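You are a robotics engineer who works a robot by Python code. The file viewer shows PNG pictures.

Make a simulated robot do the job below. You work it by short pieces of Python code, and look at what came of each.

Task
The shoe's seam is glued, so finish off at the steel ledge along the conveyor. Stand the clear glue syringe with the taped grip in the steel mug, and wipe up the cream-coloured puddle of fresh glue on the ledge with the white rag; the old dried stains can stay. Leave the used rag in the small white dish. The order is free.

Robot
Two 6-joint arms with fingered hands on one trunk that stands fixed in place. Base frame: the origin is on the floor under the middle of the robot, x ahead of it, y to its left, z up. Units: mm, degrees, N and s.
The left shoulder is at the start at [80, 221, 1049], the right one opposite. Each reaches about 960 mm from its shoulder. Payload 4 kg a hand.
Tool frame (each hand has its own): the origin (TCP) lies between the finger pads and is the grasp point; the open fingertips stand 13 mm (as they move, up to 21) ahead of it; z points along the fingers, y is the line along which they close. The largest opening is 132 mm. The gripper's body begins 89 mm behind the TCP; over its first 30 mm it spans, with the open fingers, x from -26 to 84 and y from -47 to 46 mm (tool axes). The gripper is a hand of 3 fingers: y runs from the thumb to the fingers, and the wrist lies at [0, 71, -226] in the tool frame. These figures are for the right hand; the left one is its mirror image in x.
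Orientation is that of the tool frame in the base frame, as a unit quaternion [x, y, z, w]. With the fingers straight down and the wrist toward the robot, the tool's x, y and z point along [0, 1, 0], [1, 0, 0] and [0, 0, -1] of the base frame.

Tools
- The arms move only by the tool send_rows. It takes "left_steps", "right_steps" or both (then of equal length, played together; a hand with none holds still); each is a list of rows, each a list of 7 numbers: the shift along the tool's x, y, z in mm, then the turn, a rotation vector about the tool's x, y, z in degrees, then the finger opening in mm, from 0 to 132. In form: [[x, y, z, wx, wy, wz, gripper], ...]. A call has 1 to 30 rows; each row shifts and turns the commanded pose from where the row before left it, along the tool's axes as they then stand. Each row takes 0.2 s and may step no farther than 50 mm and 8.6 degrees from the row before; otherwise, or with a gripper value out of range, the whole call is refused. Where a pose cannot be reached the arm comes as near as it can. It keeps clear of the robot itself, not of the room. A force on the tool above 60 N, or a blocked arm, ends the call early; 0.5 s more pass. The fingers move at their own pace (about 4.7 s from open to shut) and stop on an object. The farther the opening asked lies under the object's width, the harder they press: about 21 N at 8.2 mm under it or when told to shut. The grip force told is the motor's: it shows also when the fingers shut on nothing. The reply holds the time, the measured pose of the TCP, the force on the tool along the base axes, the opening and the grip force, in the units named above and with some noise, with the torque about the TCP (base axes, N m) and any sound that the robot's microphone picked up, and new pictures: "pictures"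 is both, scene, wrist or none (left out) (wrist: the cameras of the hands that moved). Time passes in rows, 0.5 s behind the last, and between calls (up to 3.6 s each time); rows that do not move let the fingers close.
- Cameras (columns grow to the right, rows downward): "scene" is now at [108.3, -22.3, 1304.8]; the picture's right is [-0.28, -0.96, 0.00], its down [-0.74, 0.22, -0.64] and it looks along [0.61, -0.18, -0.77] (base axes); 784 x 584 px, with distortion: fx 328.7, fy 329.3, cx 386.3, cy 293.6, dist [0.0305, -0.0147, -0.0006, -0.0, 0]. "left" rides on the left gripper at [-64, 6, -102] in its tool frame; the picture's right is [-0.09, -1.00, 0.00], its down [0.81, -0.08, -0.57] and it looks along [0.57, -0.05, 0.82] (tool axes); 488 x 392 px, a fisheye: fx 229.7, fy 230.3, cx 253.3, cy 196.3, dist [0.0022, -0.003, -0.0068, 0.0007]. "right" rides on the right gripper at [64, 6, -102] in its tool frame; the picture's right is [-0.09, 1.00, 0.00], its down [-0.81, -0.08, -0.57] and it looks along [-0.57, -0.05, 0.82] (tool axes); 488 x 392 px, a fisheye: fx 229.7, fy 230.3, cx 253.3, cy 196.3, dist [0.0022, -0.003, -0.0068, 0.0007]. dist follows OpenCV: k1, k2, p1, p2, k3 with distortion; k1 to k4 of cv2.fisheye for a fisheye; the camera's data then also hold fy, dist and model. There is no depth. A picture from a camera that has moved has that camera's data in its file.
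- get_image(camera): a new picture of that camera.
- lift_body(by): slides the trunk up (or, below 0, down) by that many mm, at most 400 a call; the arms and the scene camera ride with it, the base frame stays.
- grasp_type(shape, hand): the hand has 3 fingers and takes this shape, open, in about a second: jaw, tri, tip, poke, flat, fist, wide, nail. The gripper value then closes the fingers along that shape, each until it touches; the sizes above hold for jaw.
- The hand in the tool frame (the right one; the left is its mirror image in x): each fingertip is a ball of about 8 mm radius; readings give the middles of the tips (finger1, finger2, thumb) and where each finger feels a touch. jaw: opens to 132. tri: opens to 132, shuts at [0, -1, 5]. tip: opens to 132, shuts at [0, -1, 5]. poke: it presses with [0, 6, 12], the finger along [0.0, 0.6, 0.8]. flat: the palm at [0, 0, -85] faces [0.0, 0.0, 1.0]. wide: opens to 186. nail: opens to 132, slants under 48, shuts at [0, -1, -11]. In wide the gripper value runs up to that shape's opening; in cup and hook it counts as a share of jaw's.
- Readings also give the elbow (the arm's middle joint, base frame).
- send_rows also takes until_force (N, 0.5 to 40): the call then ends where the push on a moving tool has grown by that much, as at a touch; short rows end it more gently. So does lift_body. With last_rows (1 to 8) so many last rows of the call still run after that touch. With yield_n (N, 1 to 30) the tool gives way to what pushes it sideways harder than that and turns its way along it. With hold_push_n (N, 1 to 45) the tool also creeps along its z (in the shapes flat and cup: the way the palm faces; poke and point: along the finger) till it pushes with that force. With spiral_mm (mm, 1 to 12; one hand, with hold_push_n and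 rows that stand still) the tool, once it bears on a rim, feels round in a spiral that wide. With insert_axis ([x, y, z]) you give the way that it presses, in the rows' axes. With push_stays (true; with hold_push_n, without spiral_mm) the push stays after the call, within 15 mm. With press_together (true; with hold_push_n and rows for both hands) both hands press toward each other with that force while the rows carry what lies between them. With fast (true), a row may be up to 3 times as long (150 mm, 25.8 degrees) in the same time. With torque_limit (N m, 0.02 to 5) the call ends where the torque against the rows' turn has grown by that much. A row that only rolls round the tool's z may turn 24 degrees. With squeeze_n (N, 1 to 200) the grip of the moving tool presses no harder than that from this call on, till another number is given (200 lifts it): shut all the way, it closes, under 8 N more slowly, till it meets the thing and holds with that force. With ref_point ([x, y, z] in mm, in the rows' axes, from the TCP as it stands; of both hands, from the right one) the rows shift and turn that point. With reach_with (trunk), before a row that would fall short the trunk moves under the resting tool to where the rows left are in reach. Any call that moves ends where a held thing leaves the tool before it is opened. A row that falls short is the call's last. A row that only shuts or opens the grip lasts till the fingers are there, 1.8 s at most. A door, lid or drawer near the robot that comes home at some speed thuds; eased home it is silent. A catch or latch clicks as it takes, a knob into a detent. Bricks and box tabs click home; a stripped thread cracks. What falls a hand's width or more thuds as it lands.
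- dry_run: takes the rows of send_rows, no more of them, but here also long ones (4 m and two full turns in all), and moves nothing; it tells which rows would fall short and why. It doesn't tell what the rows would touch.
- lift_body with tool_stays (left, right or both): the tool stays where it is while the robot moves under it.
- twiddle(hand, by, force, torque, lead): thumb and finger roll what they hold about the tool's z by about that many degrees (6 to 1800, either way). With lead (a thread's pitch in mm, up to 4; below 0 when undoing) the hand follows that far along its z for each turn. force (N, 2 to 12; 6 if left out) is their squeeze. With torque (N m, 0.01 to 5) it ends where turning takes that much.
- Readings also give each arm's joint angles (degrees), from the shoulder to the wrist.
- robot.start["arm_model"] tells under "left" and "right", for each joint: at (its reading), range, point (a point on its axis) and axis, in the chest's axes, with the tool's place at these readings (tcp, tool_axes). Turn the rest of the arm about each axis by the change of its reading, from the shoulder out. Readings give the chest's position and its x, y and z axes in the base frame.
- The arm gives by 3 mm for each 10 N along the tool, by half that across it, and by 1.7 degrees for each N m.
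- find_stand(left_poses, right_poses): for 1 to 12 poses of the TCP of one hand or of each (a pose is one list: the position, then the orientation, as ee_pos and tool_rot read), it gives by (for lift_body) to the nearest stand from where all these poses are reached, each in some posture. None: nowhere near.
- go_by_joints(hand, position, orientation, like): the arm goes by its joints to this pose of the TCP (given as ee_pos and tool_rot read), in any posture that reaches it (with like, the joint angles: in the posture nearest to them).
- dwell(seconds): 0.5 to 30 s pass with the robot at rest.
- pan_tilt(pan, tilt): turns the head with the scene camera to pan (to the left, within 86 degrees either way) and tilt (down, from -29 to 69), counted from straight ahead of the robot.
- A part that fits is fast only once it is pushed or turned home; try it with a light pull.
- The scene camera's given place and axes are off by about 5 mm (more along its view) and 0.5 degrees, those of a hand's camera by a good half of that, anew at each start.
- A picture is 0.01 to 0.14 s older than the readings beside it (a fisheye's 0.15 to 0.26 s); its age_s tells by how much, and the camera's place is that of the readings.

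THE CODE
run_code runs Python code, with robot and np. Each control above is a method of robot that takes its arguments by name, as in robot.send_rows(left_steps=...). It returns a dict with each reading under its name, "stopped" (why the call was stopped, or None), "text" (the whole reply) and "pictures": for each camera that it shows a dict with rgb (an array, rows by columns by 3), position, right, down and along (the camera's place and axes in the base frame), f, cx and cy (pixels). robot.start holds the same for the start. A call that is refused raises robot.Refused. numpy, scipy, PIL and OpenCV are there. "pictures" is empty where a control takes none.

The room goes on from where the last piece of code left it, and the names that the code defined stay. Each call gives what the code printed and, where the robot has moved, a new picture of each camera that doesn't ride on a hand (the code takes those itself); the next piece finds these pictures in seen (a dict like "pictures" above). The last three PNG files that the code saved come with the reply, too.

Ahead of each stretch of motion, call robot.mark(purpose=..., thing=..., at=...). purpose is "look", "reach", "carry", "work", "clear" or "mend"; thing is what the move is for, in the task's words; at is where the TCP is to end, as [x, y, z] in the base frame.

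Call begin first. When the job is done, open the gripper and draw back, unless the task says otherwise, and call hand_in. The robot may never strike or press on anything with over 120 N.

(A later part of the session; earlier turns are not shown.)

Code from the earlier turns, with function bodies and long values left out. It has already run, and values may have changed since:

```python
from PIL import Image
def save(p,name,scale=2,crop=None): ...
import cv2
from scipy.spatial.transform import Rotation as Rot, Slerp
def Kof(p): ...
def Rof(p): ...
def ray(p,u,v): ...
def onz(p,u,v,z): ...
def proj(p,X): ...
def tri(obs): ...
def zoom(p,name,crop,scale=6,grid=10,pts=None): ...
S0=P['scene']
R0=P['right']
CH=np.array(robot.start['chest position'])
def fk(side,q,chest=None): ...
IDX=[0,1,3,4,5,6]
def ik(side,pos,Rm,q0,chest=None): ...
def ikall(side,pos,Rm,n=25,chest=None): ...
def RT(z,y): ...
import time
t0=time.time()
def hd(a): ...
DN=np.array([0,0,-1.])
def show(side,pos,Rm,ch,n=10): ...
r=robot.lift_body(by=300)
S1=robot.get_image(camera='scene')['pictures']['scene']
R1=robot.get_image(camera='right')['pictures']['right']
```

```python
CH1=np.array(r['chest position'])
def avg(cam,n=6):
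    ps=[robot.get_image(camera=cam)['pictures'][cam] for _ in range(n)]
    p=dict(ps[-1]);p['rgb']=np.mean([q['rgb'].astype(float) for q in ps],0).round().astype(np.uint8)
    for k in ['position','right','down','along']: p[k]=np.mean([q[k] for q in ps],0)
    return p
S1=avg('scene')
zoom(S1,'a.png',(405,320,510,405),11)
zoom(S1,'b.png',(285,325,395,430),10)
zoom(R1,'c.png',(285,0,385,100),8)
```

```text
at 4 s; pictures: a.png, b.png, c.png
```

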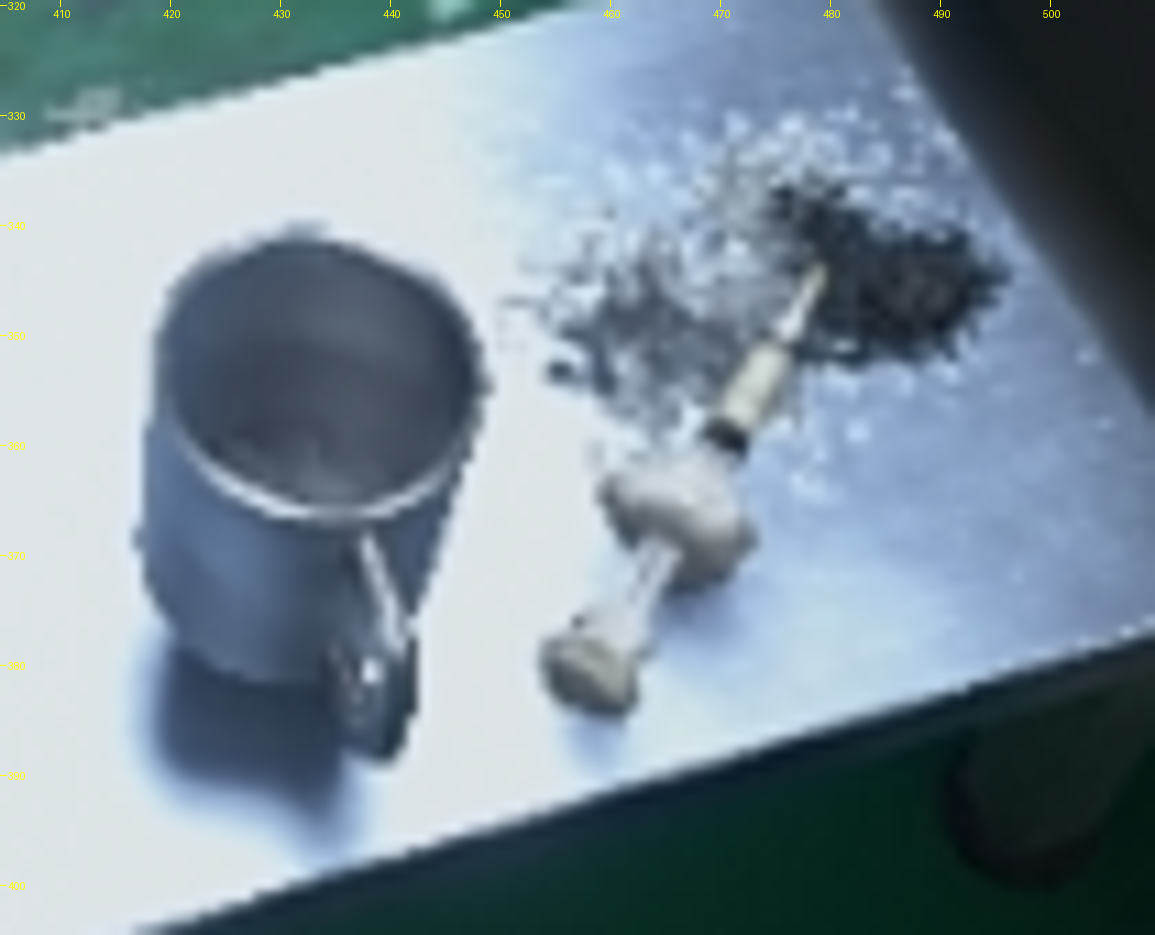

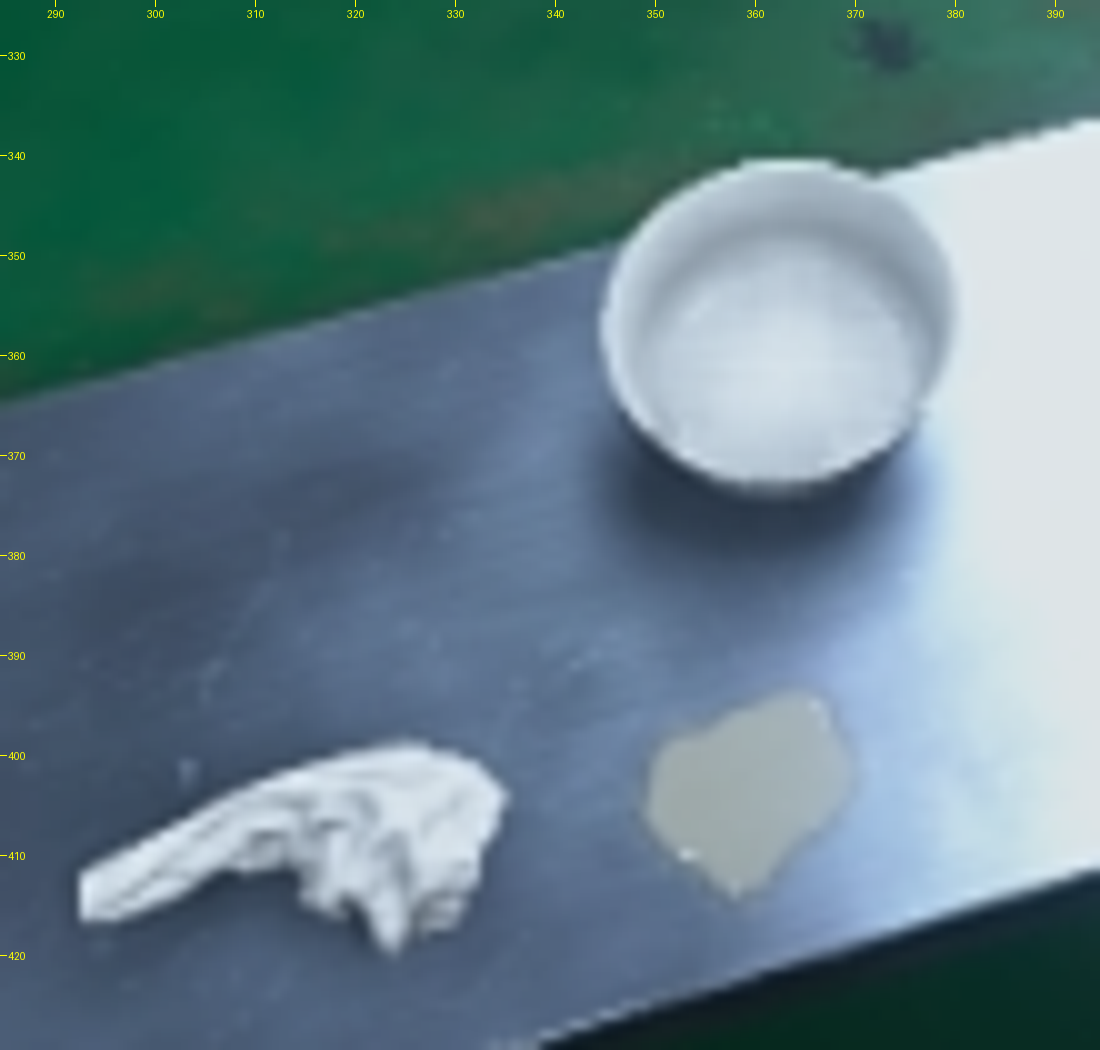

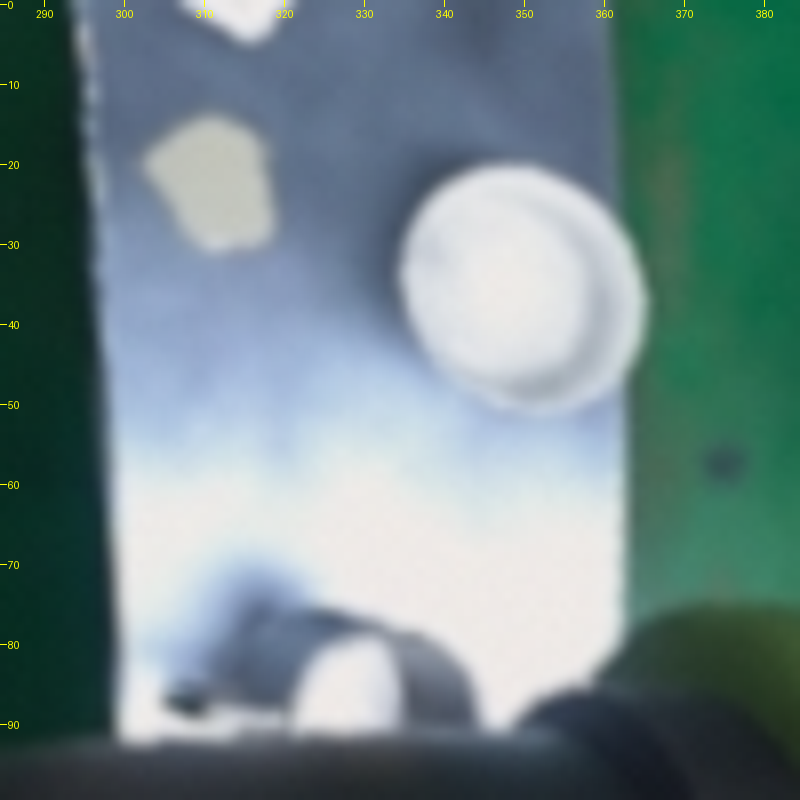

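```python
for n,o in dict(
 pudtip=[(S0,347,357.3),(S1,358.5,414.5)],
 pudc=[(S0,348.2,344.2),(S1,359,403.5)],
 pudc3=[(S0,348.2,344.2),(S1,359,403.5),(R1,311.6,22.2)],
 speck=[(S0,273.3,340.8),(S1,303.2,401.5)],
 ragtip=[(S0,299.7,363),(S1,323.7,419.7)],
 ragR=[(S0,315.7,343.7),(S1,335.2,404.2)],
 tail=[(S0,256.5,356),(S1,292.5,414)],
 dish=[(S0,353.5,285.5),(S1,362.3,356.6)],
 dishR=[(R0,405.6,32.8),(R1,350,35.7)],
 mugrimfront=[(S0,452,288),(S1,435,366.3)],
 handle=[(S0,455.5,293),(S1,437.7,368.3)],
 plung=[(S0,475.5,314),(S1,453.5,379.5)],
 tip=[(R0,368,178.5),(S1,479.3,343.7)],
 spot=[(S0,368.5,263),(S1,373.3,329)],
 ).items(): print(n,tri(o))
```

```text
pudtip (array([423.02, -38.97, 749.64]), [1.2, 1.2])
pudc (array([451.45, -47.05, 747.8 ]), [1.0, 1.0])
pudc3 (array([457.07, -47.38, 737.56]), [1.1, 1.8, 0.9])
speck (array([495.12,  91.56, 755.75]), [0.0, 0.0])
ragtip (array([433.14,  48.04, 755.34]), [0.4, 0.4])
ragR (array([461.24,  12.84, 762.3 ]), [0.8, 0.8])
tail (array([468.28, 122.01, 759.34]), [0.9, 0.9])
dish (array([561.56, -85.37, 788.49]), [0.7, 0.7])
dishR (array([569.49, -89.93, 777.02]), [1.2, 1.2])
mugrimfront (array([ 449.51, -249.13,  851.  ]), [1.4, 1.4])
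handle (array([ 450.9 , -259.75,  831.72]), [1.1, 1.1])
plung (array([ 438.23, -310.05,  762.71]), [0.9, 0.9])
tip (array([ 515.12, -427.64,  768.83]), [2.3, 2.3])
spot (array([ 690.71, -148.42,  713.33]), [1.5, 1.5])
at 4 s; pictures: none, as the robot has not moved
```

```python
def ortho(p,name,x0,x1,y0,y1,z,s=4,step=20,pts=None):
    from PIL import ImageDraw
    xs=np.arange(x1,x0,-1/s);ys=np.arange(y1,y0,-1/s)
    X,Y=np.meshgrid(xs,ys,indexing='ij')
    uv=proj(p,np.stack([X.ravel(),Y.ravel(),np.full(X.size,z)],1)).astype(np.float32)
    a=cv2.remap(p['rgb'],uv[:,0].reshape(X.shape),uv[:,1].reshape(X.shape),cv2.INTER_CUBIC)
    im=Image.fromarray(a);d=ImageDraw.Draw(im,'RGBA')
    for x in range(int(np.ceil(x0/step)*step),int(x1),step):
        d.line([0,(x1-x)*s,im.width,(x1-x)*s],fill=(255,0,0,70));d.text((2,(x1-x)*s),str(x),fill='red')
    for y in range(int(np.ceil(y0/step)*step),int(y1),step):
        d.line([(y1-y)*s,0,(y1-y)*s,im.height],fill=(255,0,0,70));d.text(((y1-y)*s+2,2),str(y),fill='red')
    if pts is not None:
        for q in pts:
            U=(y1-q[1])*s;V=(x1-q[0])*s;d.ellipse([U-3,V-3,U+3,V+3],fill='blue')
    if name: im.save(name)
    return a
ortho(S0,'a.png',390,630,-160,150,750,3.5)
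ortho(S1,'b.png',390,600,-480,-190,763,4)
def circ(P):
    P=np.array(P)[:,:2];A=np.c_[2*P,np.ones(len(P))];s=np.linalg.lstsq(A,(P**2).sum(1),rcond=None)[0];return s[:2],np.sqrt(s[2]+s[:2]@s[:2])
for z in [840,850]:
  print('mug',circ([onz(S1,u,v,z) for u,v in [(418.5,352),(432,340),(449,354),(435,367),(422,361.5),(445,362),(444.5,344.5),(421.5,344)]]), circ([onz(S0,u,v,z) for u,v in [(428.5,273),(430,267.5),(433,281),(441,286.5),(452,289),(460,288)]]))
print('dish',circ([onz(S0,u,v,788) for u,v in [(330,286),(355,267.3),(377,284),(353,303.7)]]),circ([onz(S1,u,v,788) for u,v in [(344.5,357),(363,340.3),(380,355),(362,372.7)]]))
for n,(u,v,z) in dict(tip=(479.3,343.7,757),b0=(475.5,351,760),piston=(470.5,359,762),grip=(466,366,765),end=(458,381,765)).items(): print(n,onz(S1,u,v,z))
```

```text
mug (array([ 490.9 , -264.27]), np.float64(39.885424432999564)) (array([ 495.07, -265.04]), np.float64(40.69784662108102))
mug (array([ 485.9, -261.1]), np.float64(39.36356882090238)) (array([ 486.75, -259.81]), np.float64(39.82224751133245))
dish (array([564.34, -85.39]), np.float64(49.810611101360095)) (array([563.8 , -86.64]), np.float64(50.03009223506634))
tip [ 523.09 -432.55  757.  ]
b0 [ 502.45 -409.3   760.  ]
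piston [ 481.92 -383.05  762.  ]
grip [ 464.16 -360.04  765.  ]
end [ 429.35 -319.89  765.  ]
at 4 s; pictures: a.png, b.png
```

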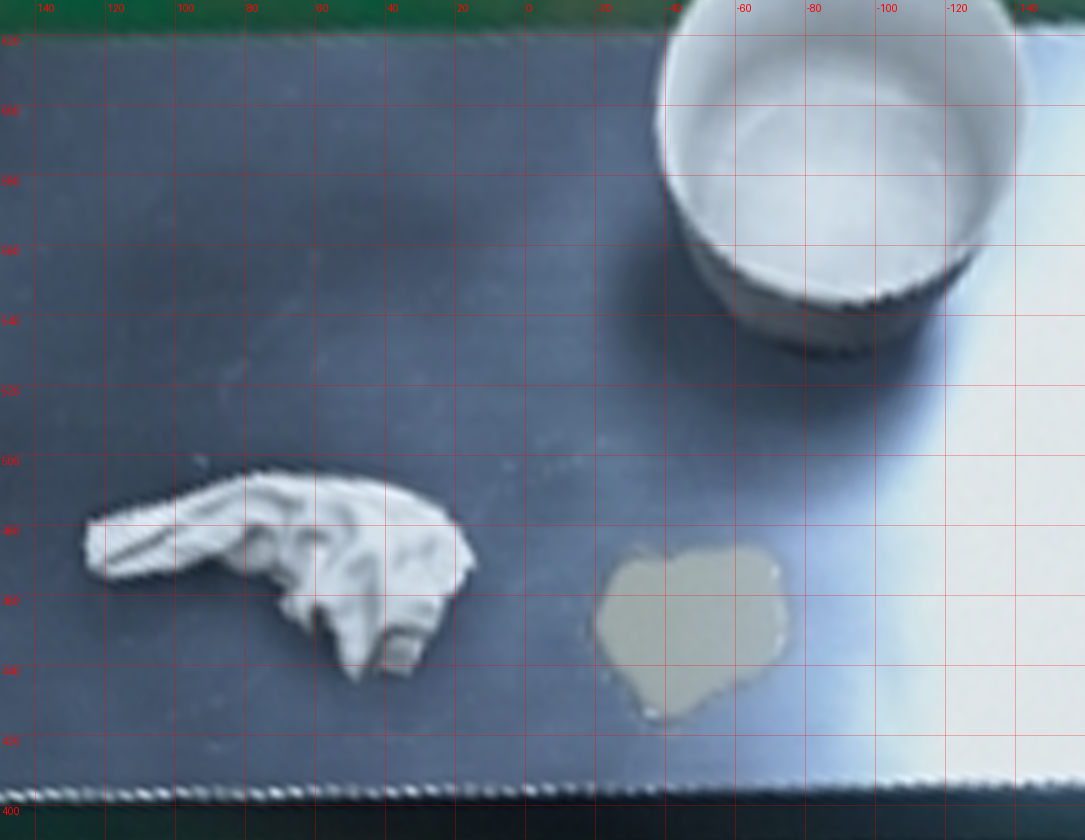

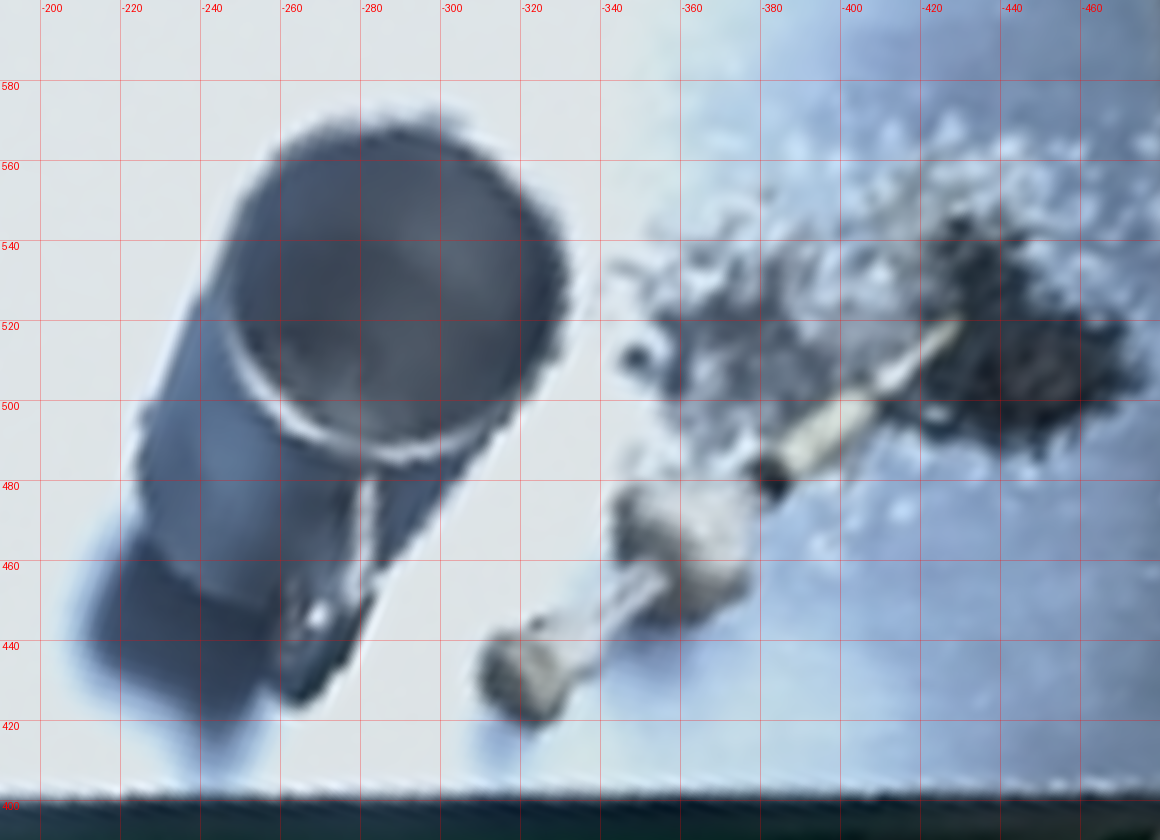

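```python
LAST=dict(r)
def pose(side,r=None):
    r=r or LAST; return np.array(r[side+'_ee_pos'],float),Rot.from_quat(r[side+'_tool_rot']).as_matrix()
def rows_of(p0,R0_,poses,grips):
    rows=[];p,R=np.array(p0,float),R0_
    if np.isscalar(grips): grips=[grips]*len(poses)
    for (p1,R1_),g in zip(poses,grips):
        d=R.T@(np.array(p1)-p);w=np.degrees(Rot.from_matrix(R.T@R1_).as_rotvec())
        rows.append([*map(float,d),*map(float,w),float(g)]);p,R=np.array(p1,float),R1_
    return rows
def ease(n,a=0.25):
    t=(np.arange(n)+.5)/n;v=np.minimum(1,np.minimum(t,1-t)/a);s=np.cumsum(v);return s/s[-1]
def bez(Ps,s):
    Ps=[np.array(p,float) for p in Ps]
    while len(Ps)>1: Ps=[a*(1-s)+b*s for a,b in zip(Ps[:-1],Ps[1:])]
    return Ps[0]
def slerp(Ra,Rb,s): return Ra@Rot.from_rotvec(Rot.from_matrix(Ra.T@Rb).as_rotvec()*s).as_matrix()
def Rz(a): return Rot.from_euler('z',a,degrees=True).as_matrix()
def check(side,poses,every=2):
    q=np.array(LAST[side+'_joint angles']);ch=np.array(LAST['chest position'])
    for i,(p,R) in enumerate(poses):
        q,e=ik(side,p,R,q,ch);pts=fk(side,q,ch)[2]
        if i%every==0 or i==len(poses)-1 or e>1: print(i,p.round(0),q[IDX].round(0),'err',round(e,1),'elb',pts[3].round(0),'wr',pts[5].round(0))
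def lim(rows):
    a=np.array(rows);return len(rows),np.linalg.norm(a[:,:3],axis=1).max().round(1),np.linalg.norm(a[:,3:6],axis=1).max().round(2)
def brief(r,side):
    print('stopped',r['stopped'],'clock',r['clock'],'chest',r['chest position'])
    for l in r['text'].split('\n'):
        if l.startswith(side) or not (l.startswith(('left_','right_','chest','trunk','head','clock'))): print(' ',l)
def send(side,rows,**k):
    global LAST
    r=robot.send_rows(**{side+'_steps':rows},**k);LAST=r;brief(r,side);return r
p0,Ra=pose('left');RL=RT(DN,hd(180))
ps=[(bez([p0,[310,330,880],[440,90,900],[463,42,850]],s),Rz(-180*s)@slerp(Ra,RT(DN,hd(0)),s)) for s in ease(28,.18)]
check('left',ps)
rows=rows_of(p0,Ra,ps,np.linspace(128,85,28));print(lim(rows))
print(robot.dry_run(left_steps=rows)['text'])
print('jar lid',tri([(S0,170.5,332.5),(S1,233,398.5)]))
```

```text
0 [282. 428. 790.] [  33.  -23.  124.  -28. -106.  -33.] err 0.0 elb [-15. 159. 988.] wr [ 273.  346. 1012.]
2 [285. 417. 799.] [  32.  -24.  126.  -28. -106.  -39.] err 0.0 elb [-20. 158. 990.] wr [ 271.  339. 1022.]
4 [294. 392. 816.] [  28.  -25.  130.  -29. -106.  -49.] err 0.0 elb [-30. 162. 992.] wr [ 270.  323. 1041.]
6 [308. 357. 834.] [  22.  -25.  133.  -30. -107.  -60.] err 0.0 elb [-37. 174. 993.] wr [ 276.  299. 1061.]
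8 [325. 319. 849.] [  13.  -24.  135.  -31. -108.  -70.] err 0.0 elb [-35. 193. 990.] wr [ 288.  271. 1078.]
10 [344. 278. 861.] [   4.  -22.  136.  -32. -109.  -79.] err 0.0 elb [-22. 213. 985.] wr [ 305.  239. 1091.]
12 [364. 237. 869.] [  -4.  -18.  135.  -33. -110.  -87.] err 0.0 elb [  2. 227. 979.] wr [ 324.  203. 1100.]
14 [384. 196. 875.] [ -12.  -14.  132.  -34. -109.  -97.] err 0.0 elb [ 31. 231. 974.] wr [ 342.  167. 1106.]
16 [404. 157. 877.] [ -18.   -9.  129.  -33. -106. -106.] err 0.0 elb [ 59. 228. 972.] wr [ 360.  131. 1108.]
18 [423. 121. 876.] [ -23.   -6.  125.  -32. -101. -116.] err 0.0 elb [ 82. 221. 971.] wr [ 374.   98. 1106.]
20 [439.  90. 871.] [ -26.   -3.  121.  -30.  -95. -126.] err 0.0 elb [ 99. 212. 971.] wr [ 384.   71. 1101.]
22 [452.  64. 864.] [ -29.   -1.  118.  -26.  -88. -137.] err 0.0 elb [107. 207. 972.] wr [ 390.   51. 1092.]
24 [460.  48. 856.] [ -30.   -1.  116.  -22.  -82. -146.] err 0.0 elb [109. 205. 972.] wr [ 392.   43. 1082.]
26 [463.  43. 851.] [ -30.   -1.  115.  -19.  -79. -152.] err 0.0 elb [108. 206. 972.] wr [ 392.   42. 1076.]
27 [463.  42. 850.] [ -30.   -1.  115.  -19.  -78. -152.] err 0.0 elb [108. 206. 972.] wr [ 392.   42. 1076.]
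(28, np.float64(23.4), np.float64(7.94))
left hand would fall short: row 3, 4, 5, 6 (row 3: the arm would meet the robot's body; short by 9.0 mm and 4.0 degrees; another posture of the arm reaches the last pose; with reach_with the robot looks for a place from which the rows are in reach)
left fingertips at the last pose, as now bent (base frame): [[388.0, 53.0, 846.0], [388.0, 29.0, 846.0], [537.0, 41.0, 848.0]]
jar lid (array([526.26, 250.22, 810.47]), [1.8, 1.8])
at 4 s; pictures: scene
```

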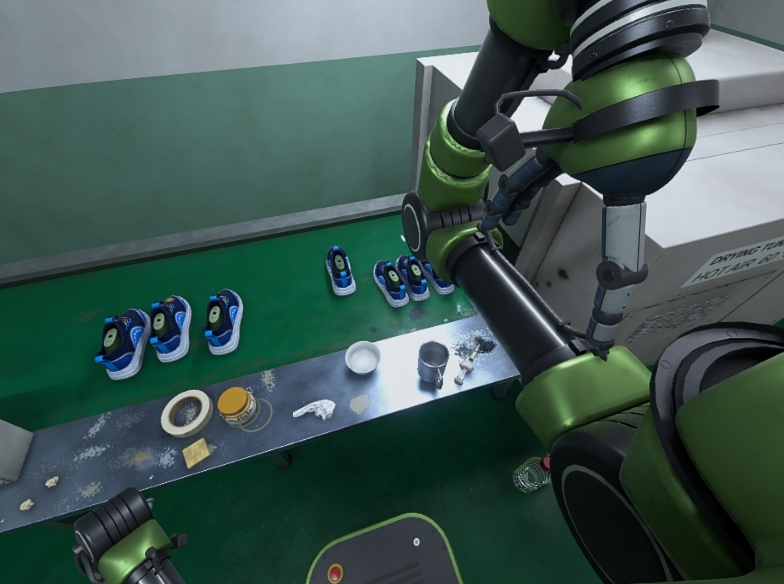

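```python
ps=[(bez([p0,[360,375,880],[430,100,900],[463,42,850]],s),Rz(-180*s)@slerp(Ra,RT(DN,hd(0)),s)) for s in ease(28,.18)]
check('left',ps,4)
rows=rows_of(p0,Ra,ps,np.linspace(128,85,28));print(lim(rows))
t=robot.dry_run(left_steps=rows)['text'];print(t)
if 'fall short' not in t:
    robot.mark(purpose="reach",thing="white rag",at=[463,42,850])
    r=send('left',rows)
    L2=avg('left',4);S2=avg('scene',3)
    save(L2,'a.png');ortho(L2,'b.png',390,630,-160,150,750,3.5)
```

```text
0 [283. 428. 790.] [  33.  -23.  123.  -28. -106.  -33.] err 0.0 elb [-14. 160. 988.] wr [ 274.  347. 1012.]
4 [307. 404. 816.] [  29.  -22.  128.  -29. -107.  -51.] err 0.0 elb [-13. 168. 986.] wr [ 283.  335. 1041.]
8 [345. 340. 849.] [  17.  -20.  132.  -31. -108.  -74.] err 0.0 elb [ -7. 194. 982.] wr [ 308.  292. 1078.]
12 [381. 259. 869.] [   1.  -15.  132.  -32. -108.  -92.] err 0.0 elb [ 19. 220. 976.] wr [ 340.  225. 1100.]
16 [413. 173. 877.] [ -14.   -9.  128.  -32. -104. -109.] err 0.0 elb [ 62. 226. 971.] wr [ 368.  147. 1108.]
20 [440.  97. 871.] [ -25.   -3.  121.  -29.  -95. -127.] err 0.0 elb [ 96. 214. 971.] wr [ 385.   79. 1101.]
24 [459.  50. 856.] [ -30.   -1.  116.  -22.  -82. -146.] err 0.0 elb [108. 206. 972.] wr [ 391.   45. 1082.]
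27 [463.  42. 850.] [ -30.   -1.  115.  -19.  -78. -152.] err 0.0 elb [108. 206. 972.] wr [ 392.   42. 1076.]
(28, np.float64(23.3), np.float64(7.94))
every row is in reach
left fingertips at the last pose, as now bent (base frame): [[388.0, 53.0, 846.0], [388.0, 29.0, 846.0], [537.0, 41.0, 848.0]]
stopped None clock 11.0 chest [3.6, 0.2, 1348.0]
  left_ee_pos: [462.4, 41.6, 851.0]
  left_tool_rot: [-0.707, 0.707, -0.002, 0.005]
  left_ft_force: [0.0, -0.2, 0.3]
  left_ft_torque: [0.02, -0.02, 0.01]
  left_grip_width: 85.2
  left_grip_force: 0.1
  left_shape: jaw
  left_fingertips: [[-11.6, 50.2, 5.5], [11.7, 50.2, 5.3], [-0.1, -52.2, 4.8]]
  left_joint angles: [-30.3, -1.5, 0.0, 115.5, -19.7, -78.3, -152.0]
  left_elbow: [105.1, 205.9, 971.1]
  left joints allow a turn about the tool's z of: [10.0, -70.0]
at 11 s; pictures: scene, a.png, b.png
```

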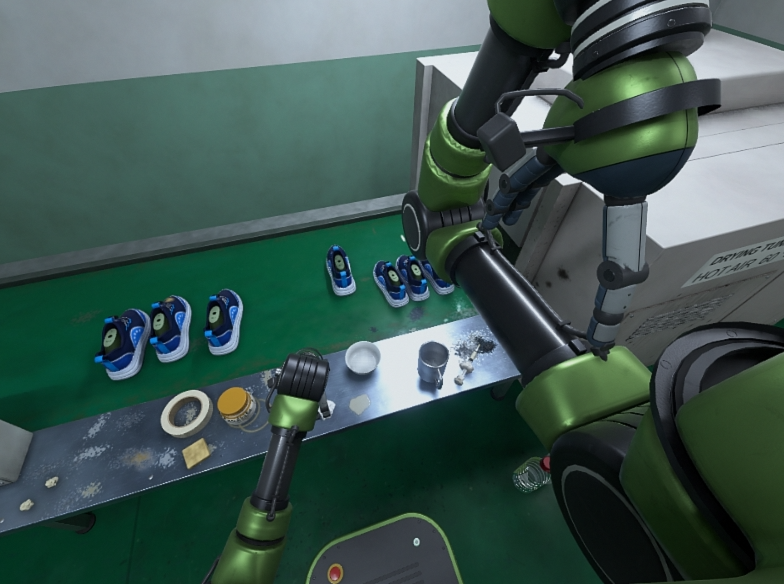

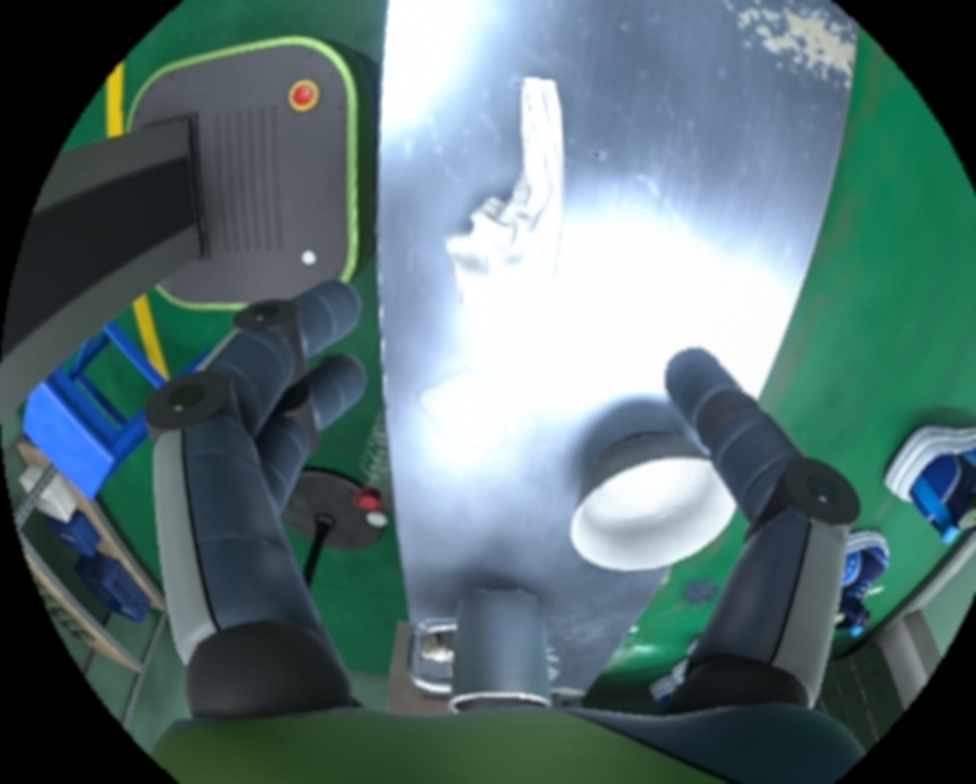

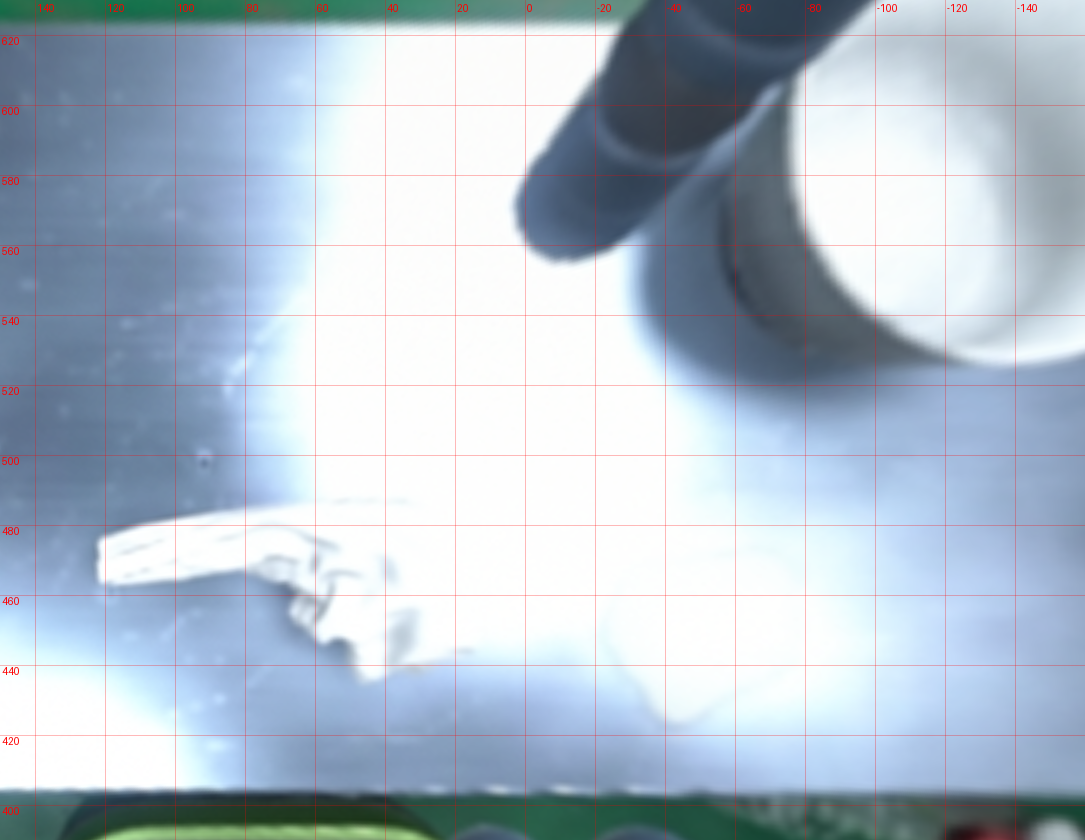

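```python
def enh(p,g=5):
    q=dict(p);q['rgb']=(255*(p['rgb']/255.)**g).astype(np.uint8);return q
L2=avg('left',10)
ortho(enh(L2,7),'a.png',410,510,-10,140,760,7,10)
ortho(S0,'b.png',410,510,-10,140,760,7,10)
ortho(S1,'c.png',410,510,-10,140,760,7,10)
```

```text
at 11 s; pictures: a.png, b.png, c.png
```

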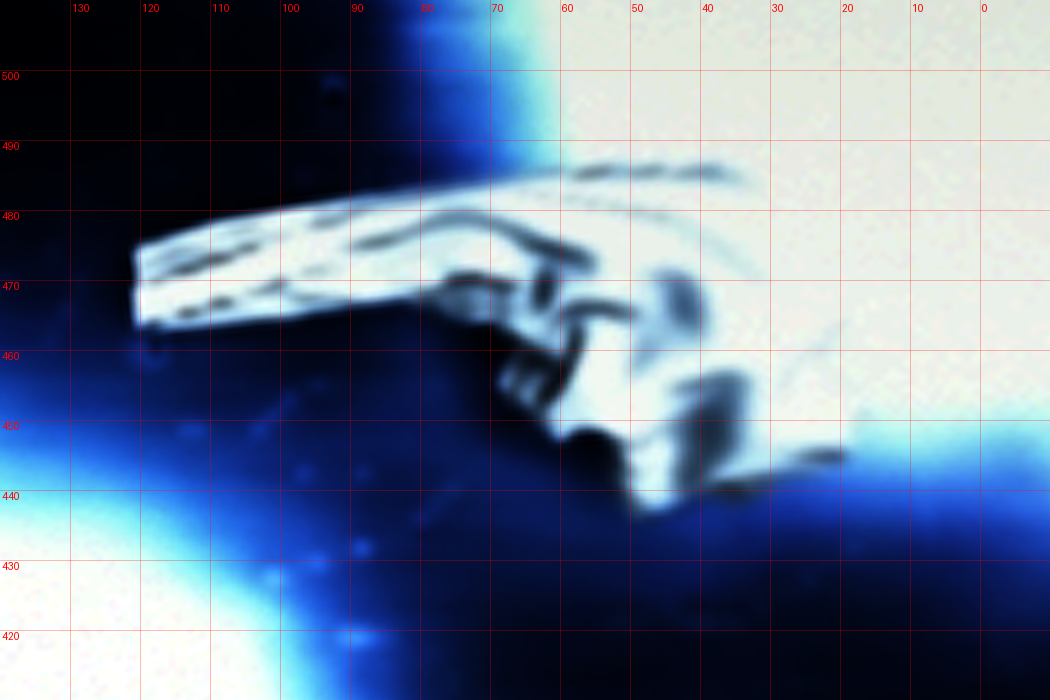

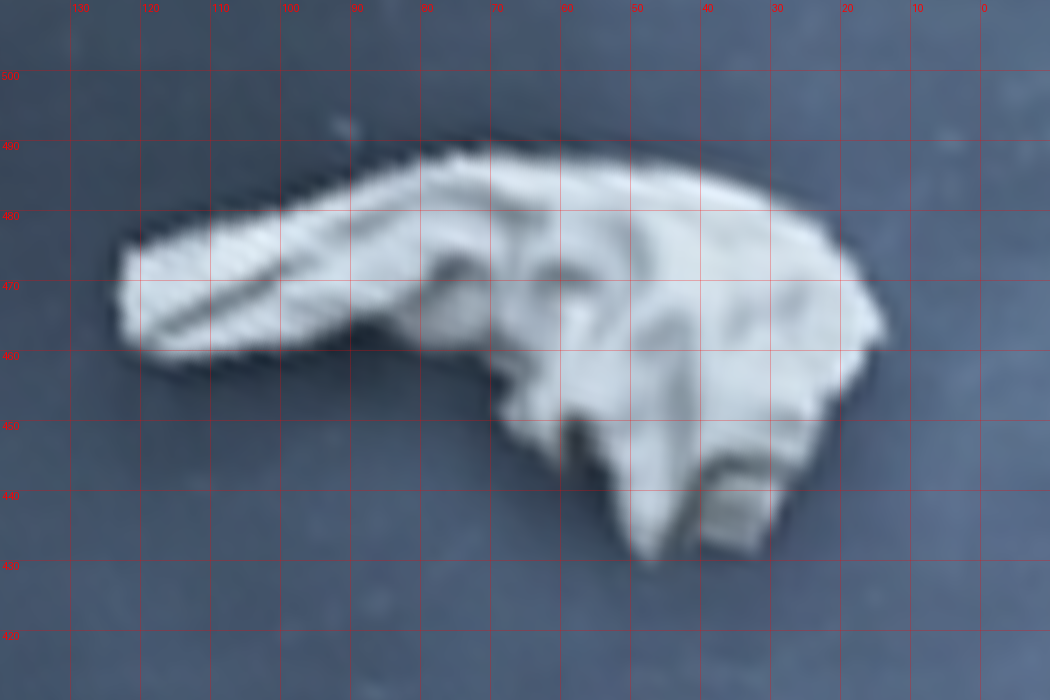

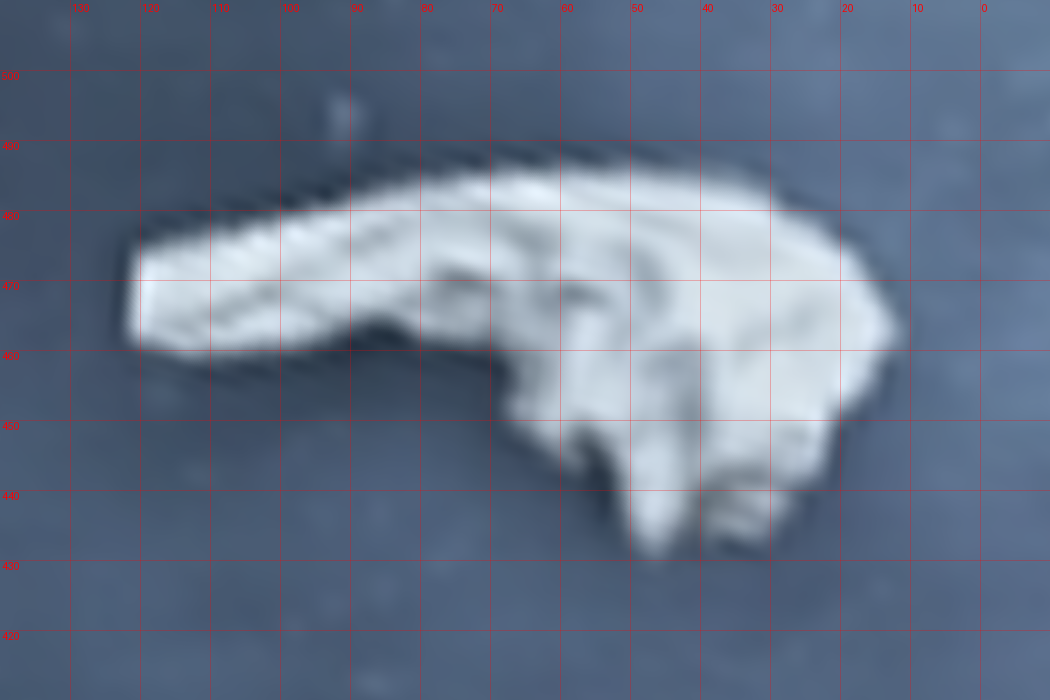

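```python
def line(side,p1,R1_,n,g,a=.3):
    p0,Ra=pose(side);ss=ease(n,a) if a else (np.arange(n)+1)/n
    return rows_of(p0,Ra,[(p0+(np.array(p1)-p0)*s,slerp(Ra,R1_,s)) for s in ss],g)
robot.mark(purpose="reach",thing="white rag",at=[463,42,766])
p0,Ra=pose('left')
ps=[(np.array([463,42,z]),RL) for z in [842,824,803,786,776]]
r=send('left',rows_of(p0,Ra,ps,70))
p0,Ra=pose('left')
ps=[(np.array([463,42,z]),RL) for z in [772,769]+list(np.arange(767.5,757,-1.25))]
r=send('left',rows_of(p0,Ra,ps,70)+[[0,0,-3,0,0,0,70]],until_force=2.5,last_rows=1)
L3=avg('left',3);save(L3,'a.png');save(enh(L3,5),'b.png')
```

```text
stopped None clock 12.5 chest [3.5, 0.2, 1348.0]
  left_ee_pos: [462.0, 40.8, 775.5]
  left_tool_rot: [-0.706, 0.709, 0.001, -0.002]
  left_ft_force: [0.2, 0.2, -0.4]
  left_ft_torque: [0.05, 0.02, -0.03]
  left_grip_width: 69.1
  left_grip_force: 0.0
  left_shape: jaw
  left_fingertips: [[-11.5, 42.3, 5.0], [11.7, 41.8, 5.0], [-0.6, -43.8, 4.4]]
  left_joint angles: [-29.8, -3.5, 0.0, 105.1, -20.1, -67.0, -148.1]
  left_elbow: [96.1, 213.8, 973.2]
  left joints allow a turn about the tool's z of: [10.0, -80.0]
stopped None clock 15.4 chest [3.6, 0.2, 1348.0]
  left_ee_pos: [463.2, 43.2, 766.4]
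  left_tool_rot: [-0.706, 0.709, 0.001, -0.002]
  left_ft_force: [0.5, 0.1, 0.4]
  left_ft_torque: [-0.05, -0.04, 0.01]
  left_grip_width: 69.7
  left_grip_force: 0.0
  left_shape: jaw
  left_fingertips: [[-12.2, 43.1, 5.1], [12.4, 42.7, 5.1], [-0.6, -43.8, 4.4]]
  left_joint angles: [-29.7, -3.5, 0.0, 103.6, -20.3, -65.4, -147.6]
  left_elbow: [96.1, 213.8, 973.2]
  left joints allow a turn about the tool's z of: [20.0, -80.0]
  a touch in row 9; it went on from row 12
at 15 s; pictures: scene, a.png, b.png
```

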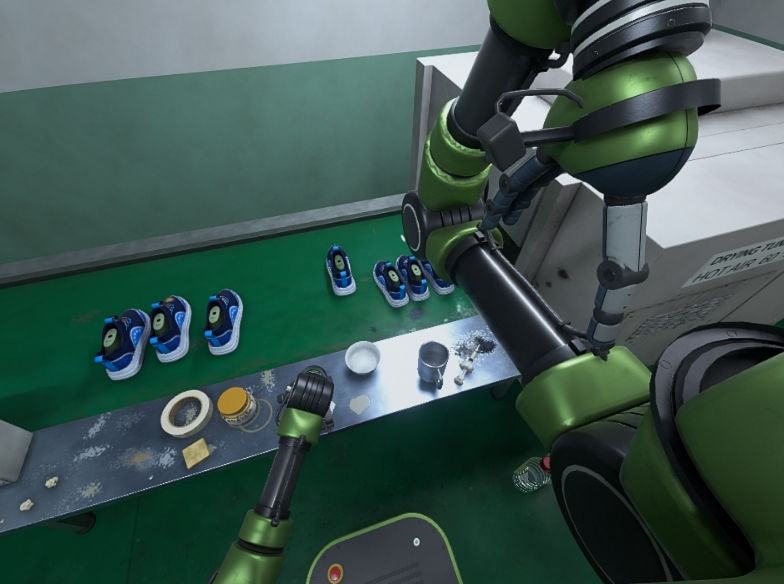

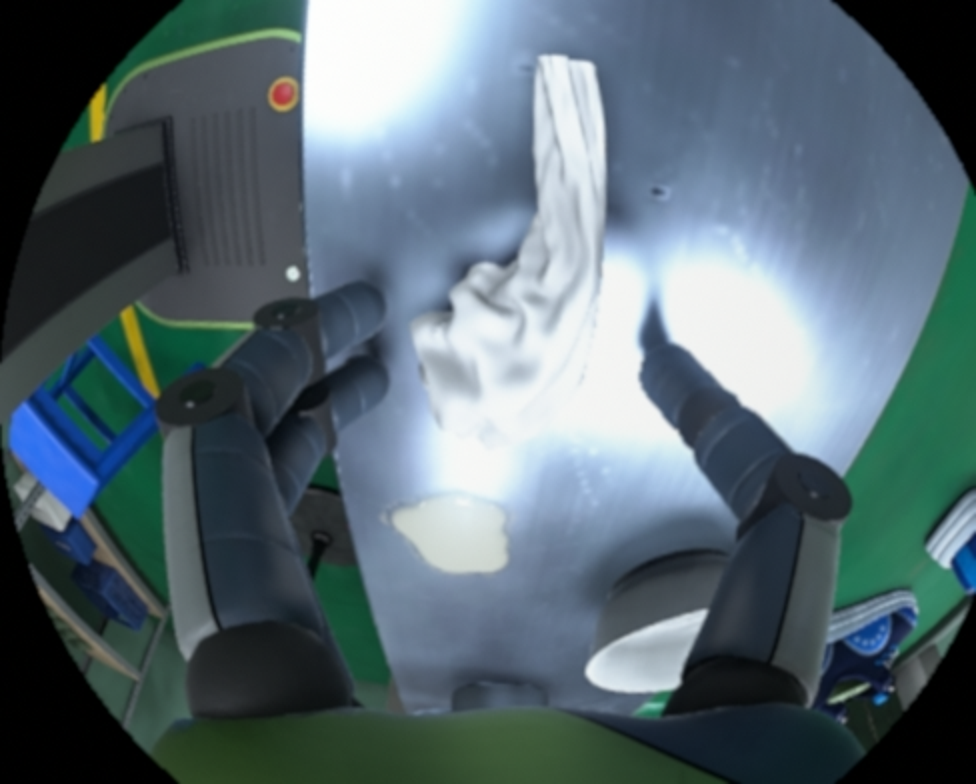

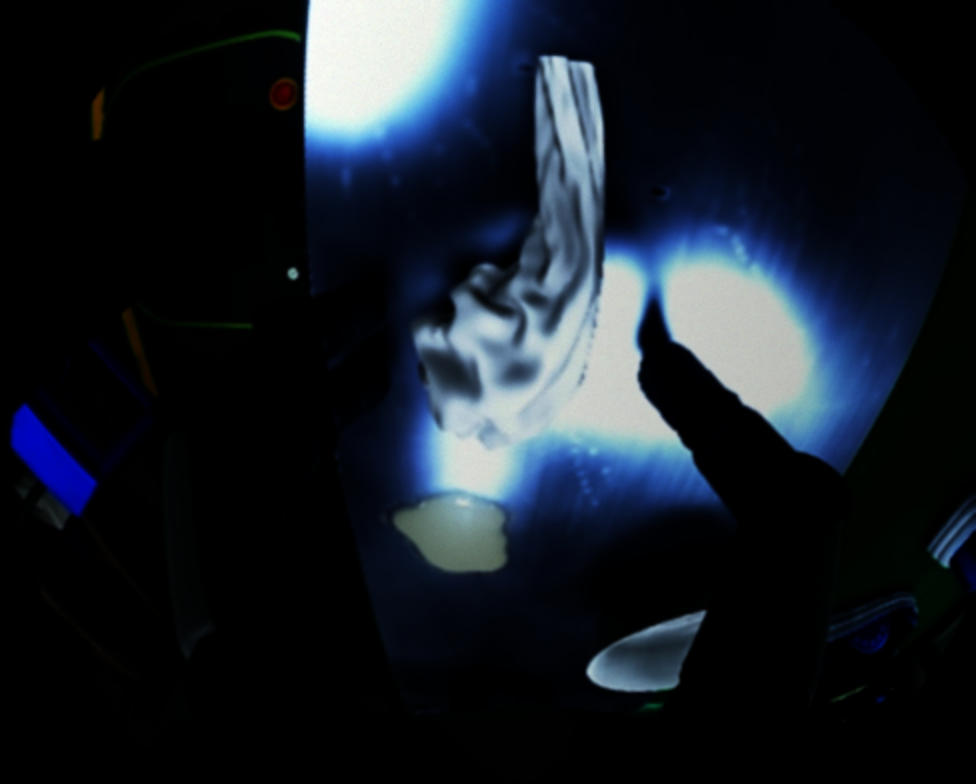

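```python
ortho(L3,'c.png',390,560,-120,150,750.3,4,10)
r=send('left',[[0,0,0,0,0,0,0]]*2)
L4=avg('left',3);save(L4,'a.png')
```

```text
stopped None clock 18.7 chest [3.5, 0.2, 1348.0]
  left_ee_pos: [462.7, 43.3, 766.3]
  left_tool_rot: [-0.706, 0.709, 0.001, -0.002]
  left_ft_force: [-0.3, 0.1, 0.4]
  left_mean force: [0.12, -0.05, -0.06]
  left_ft_torque: [0.0, -0.01, 0.01]
  left_grip_width: 0.1
  left_grip_force: 21.2
  left_shape: jaw
  left_fingertips: [[-12.0, 4.7, 6.3], [11.8, 4.4, 5.7], [-0.2, -5.3, 4.5]]
  left_joint angles: [-29.7, -3.6, 0.0, 103.6, -20.3, -65.4, -147.6]
  left_elbow: [91.2, 211.8, 973.9]
  left joints allow a turn about the tool's z of: [20.0, -80.0]
at 19 s; pictures: scene, c.png, a.png
```

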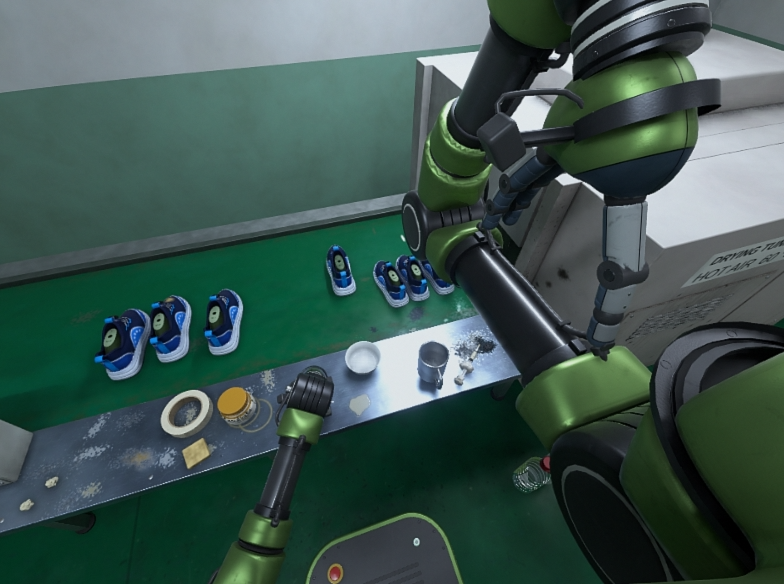

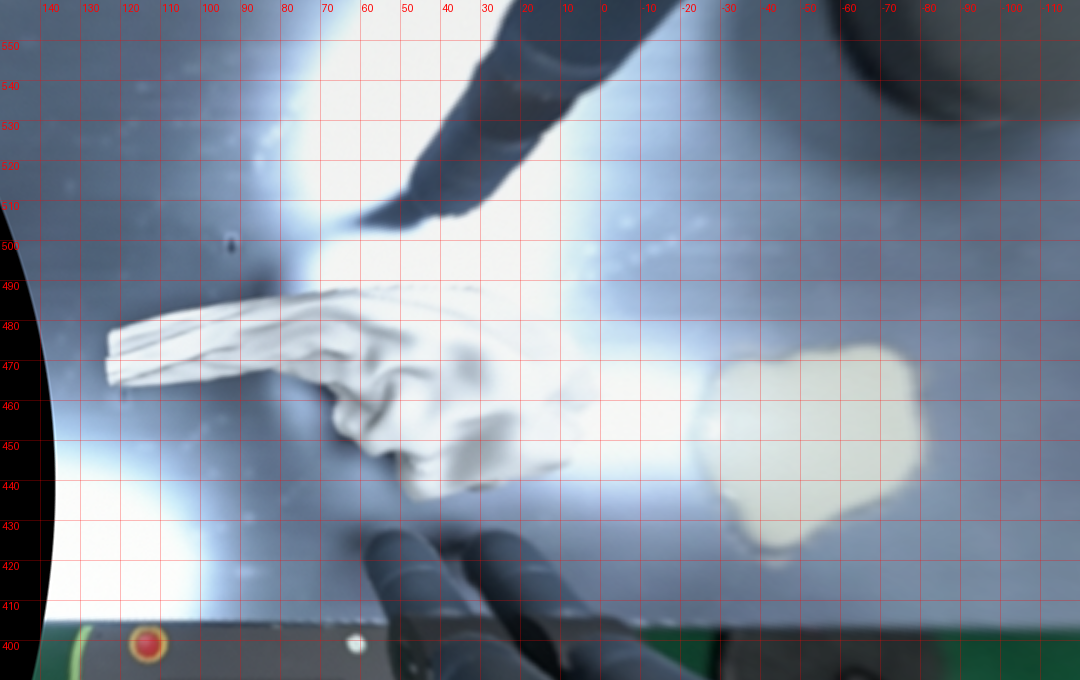

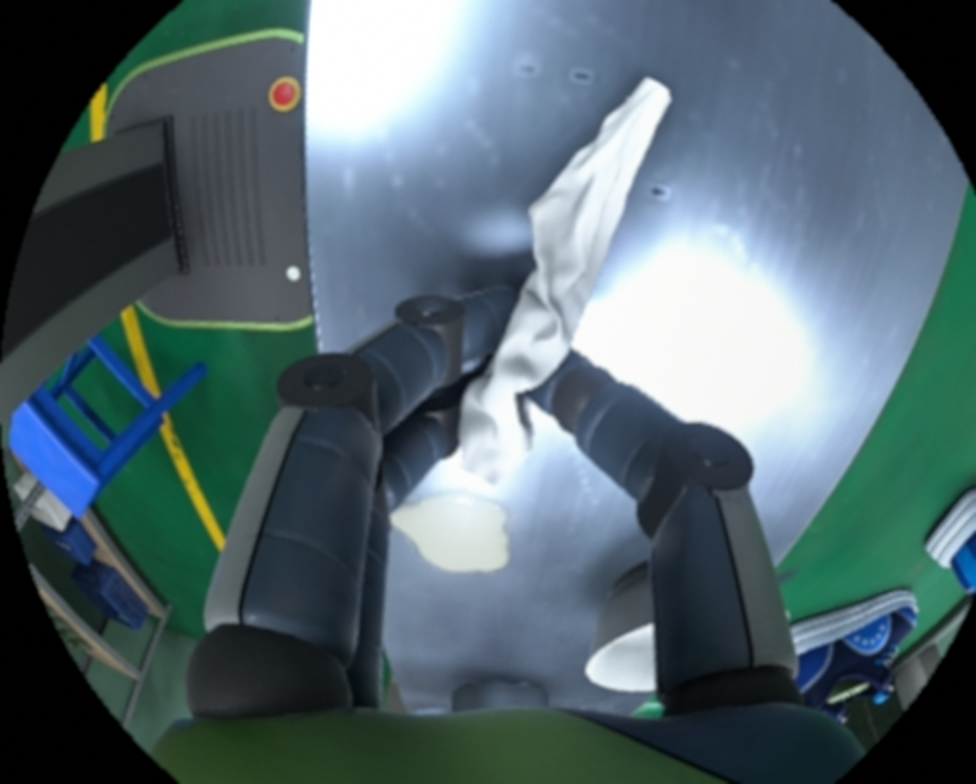

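```python
L4=avg('left',8);S4=avg('scene',5);R4=avg('right',3)
zoom(L4,'a.png',(180,25,360,260),5)
zoom(S4,'b.png',(270,360,390,440),8)
zoom(R4,'c.png',(270,0,385,70),8)
```

```text
at 19 s; pictures: a.png, b.png, c.png
```

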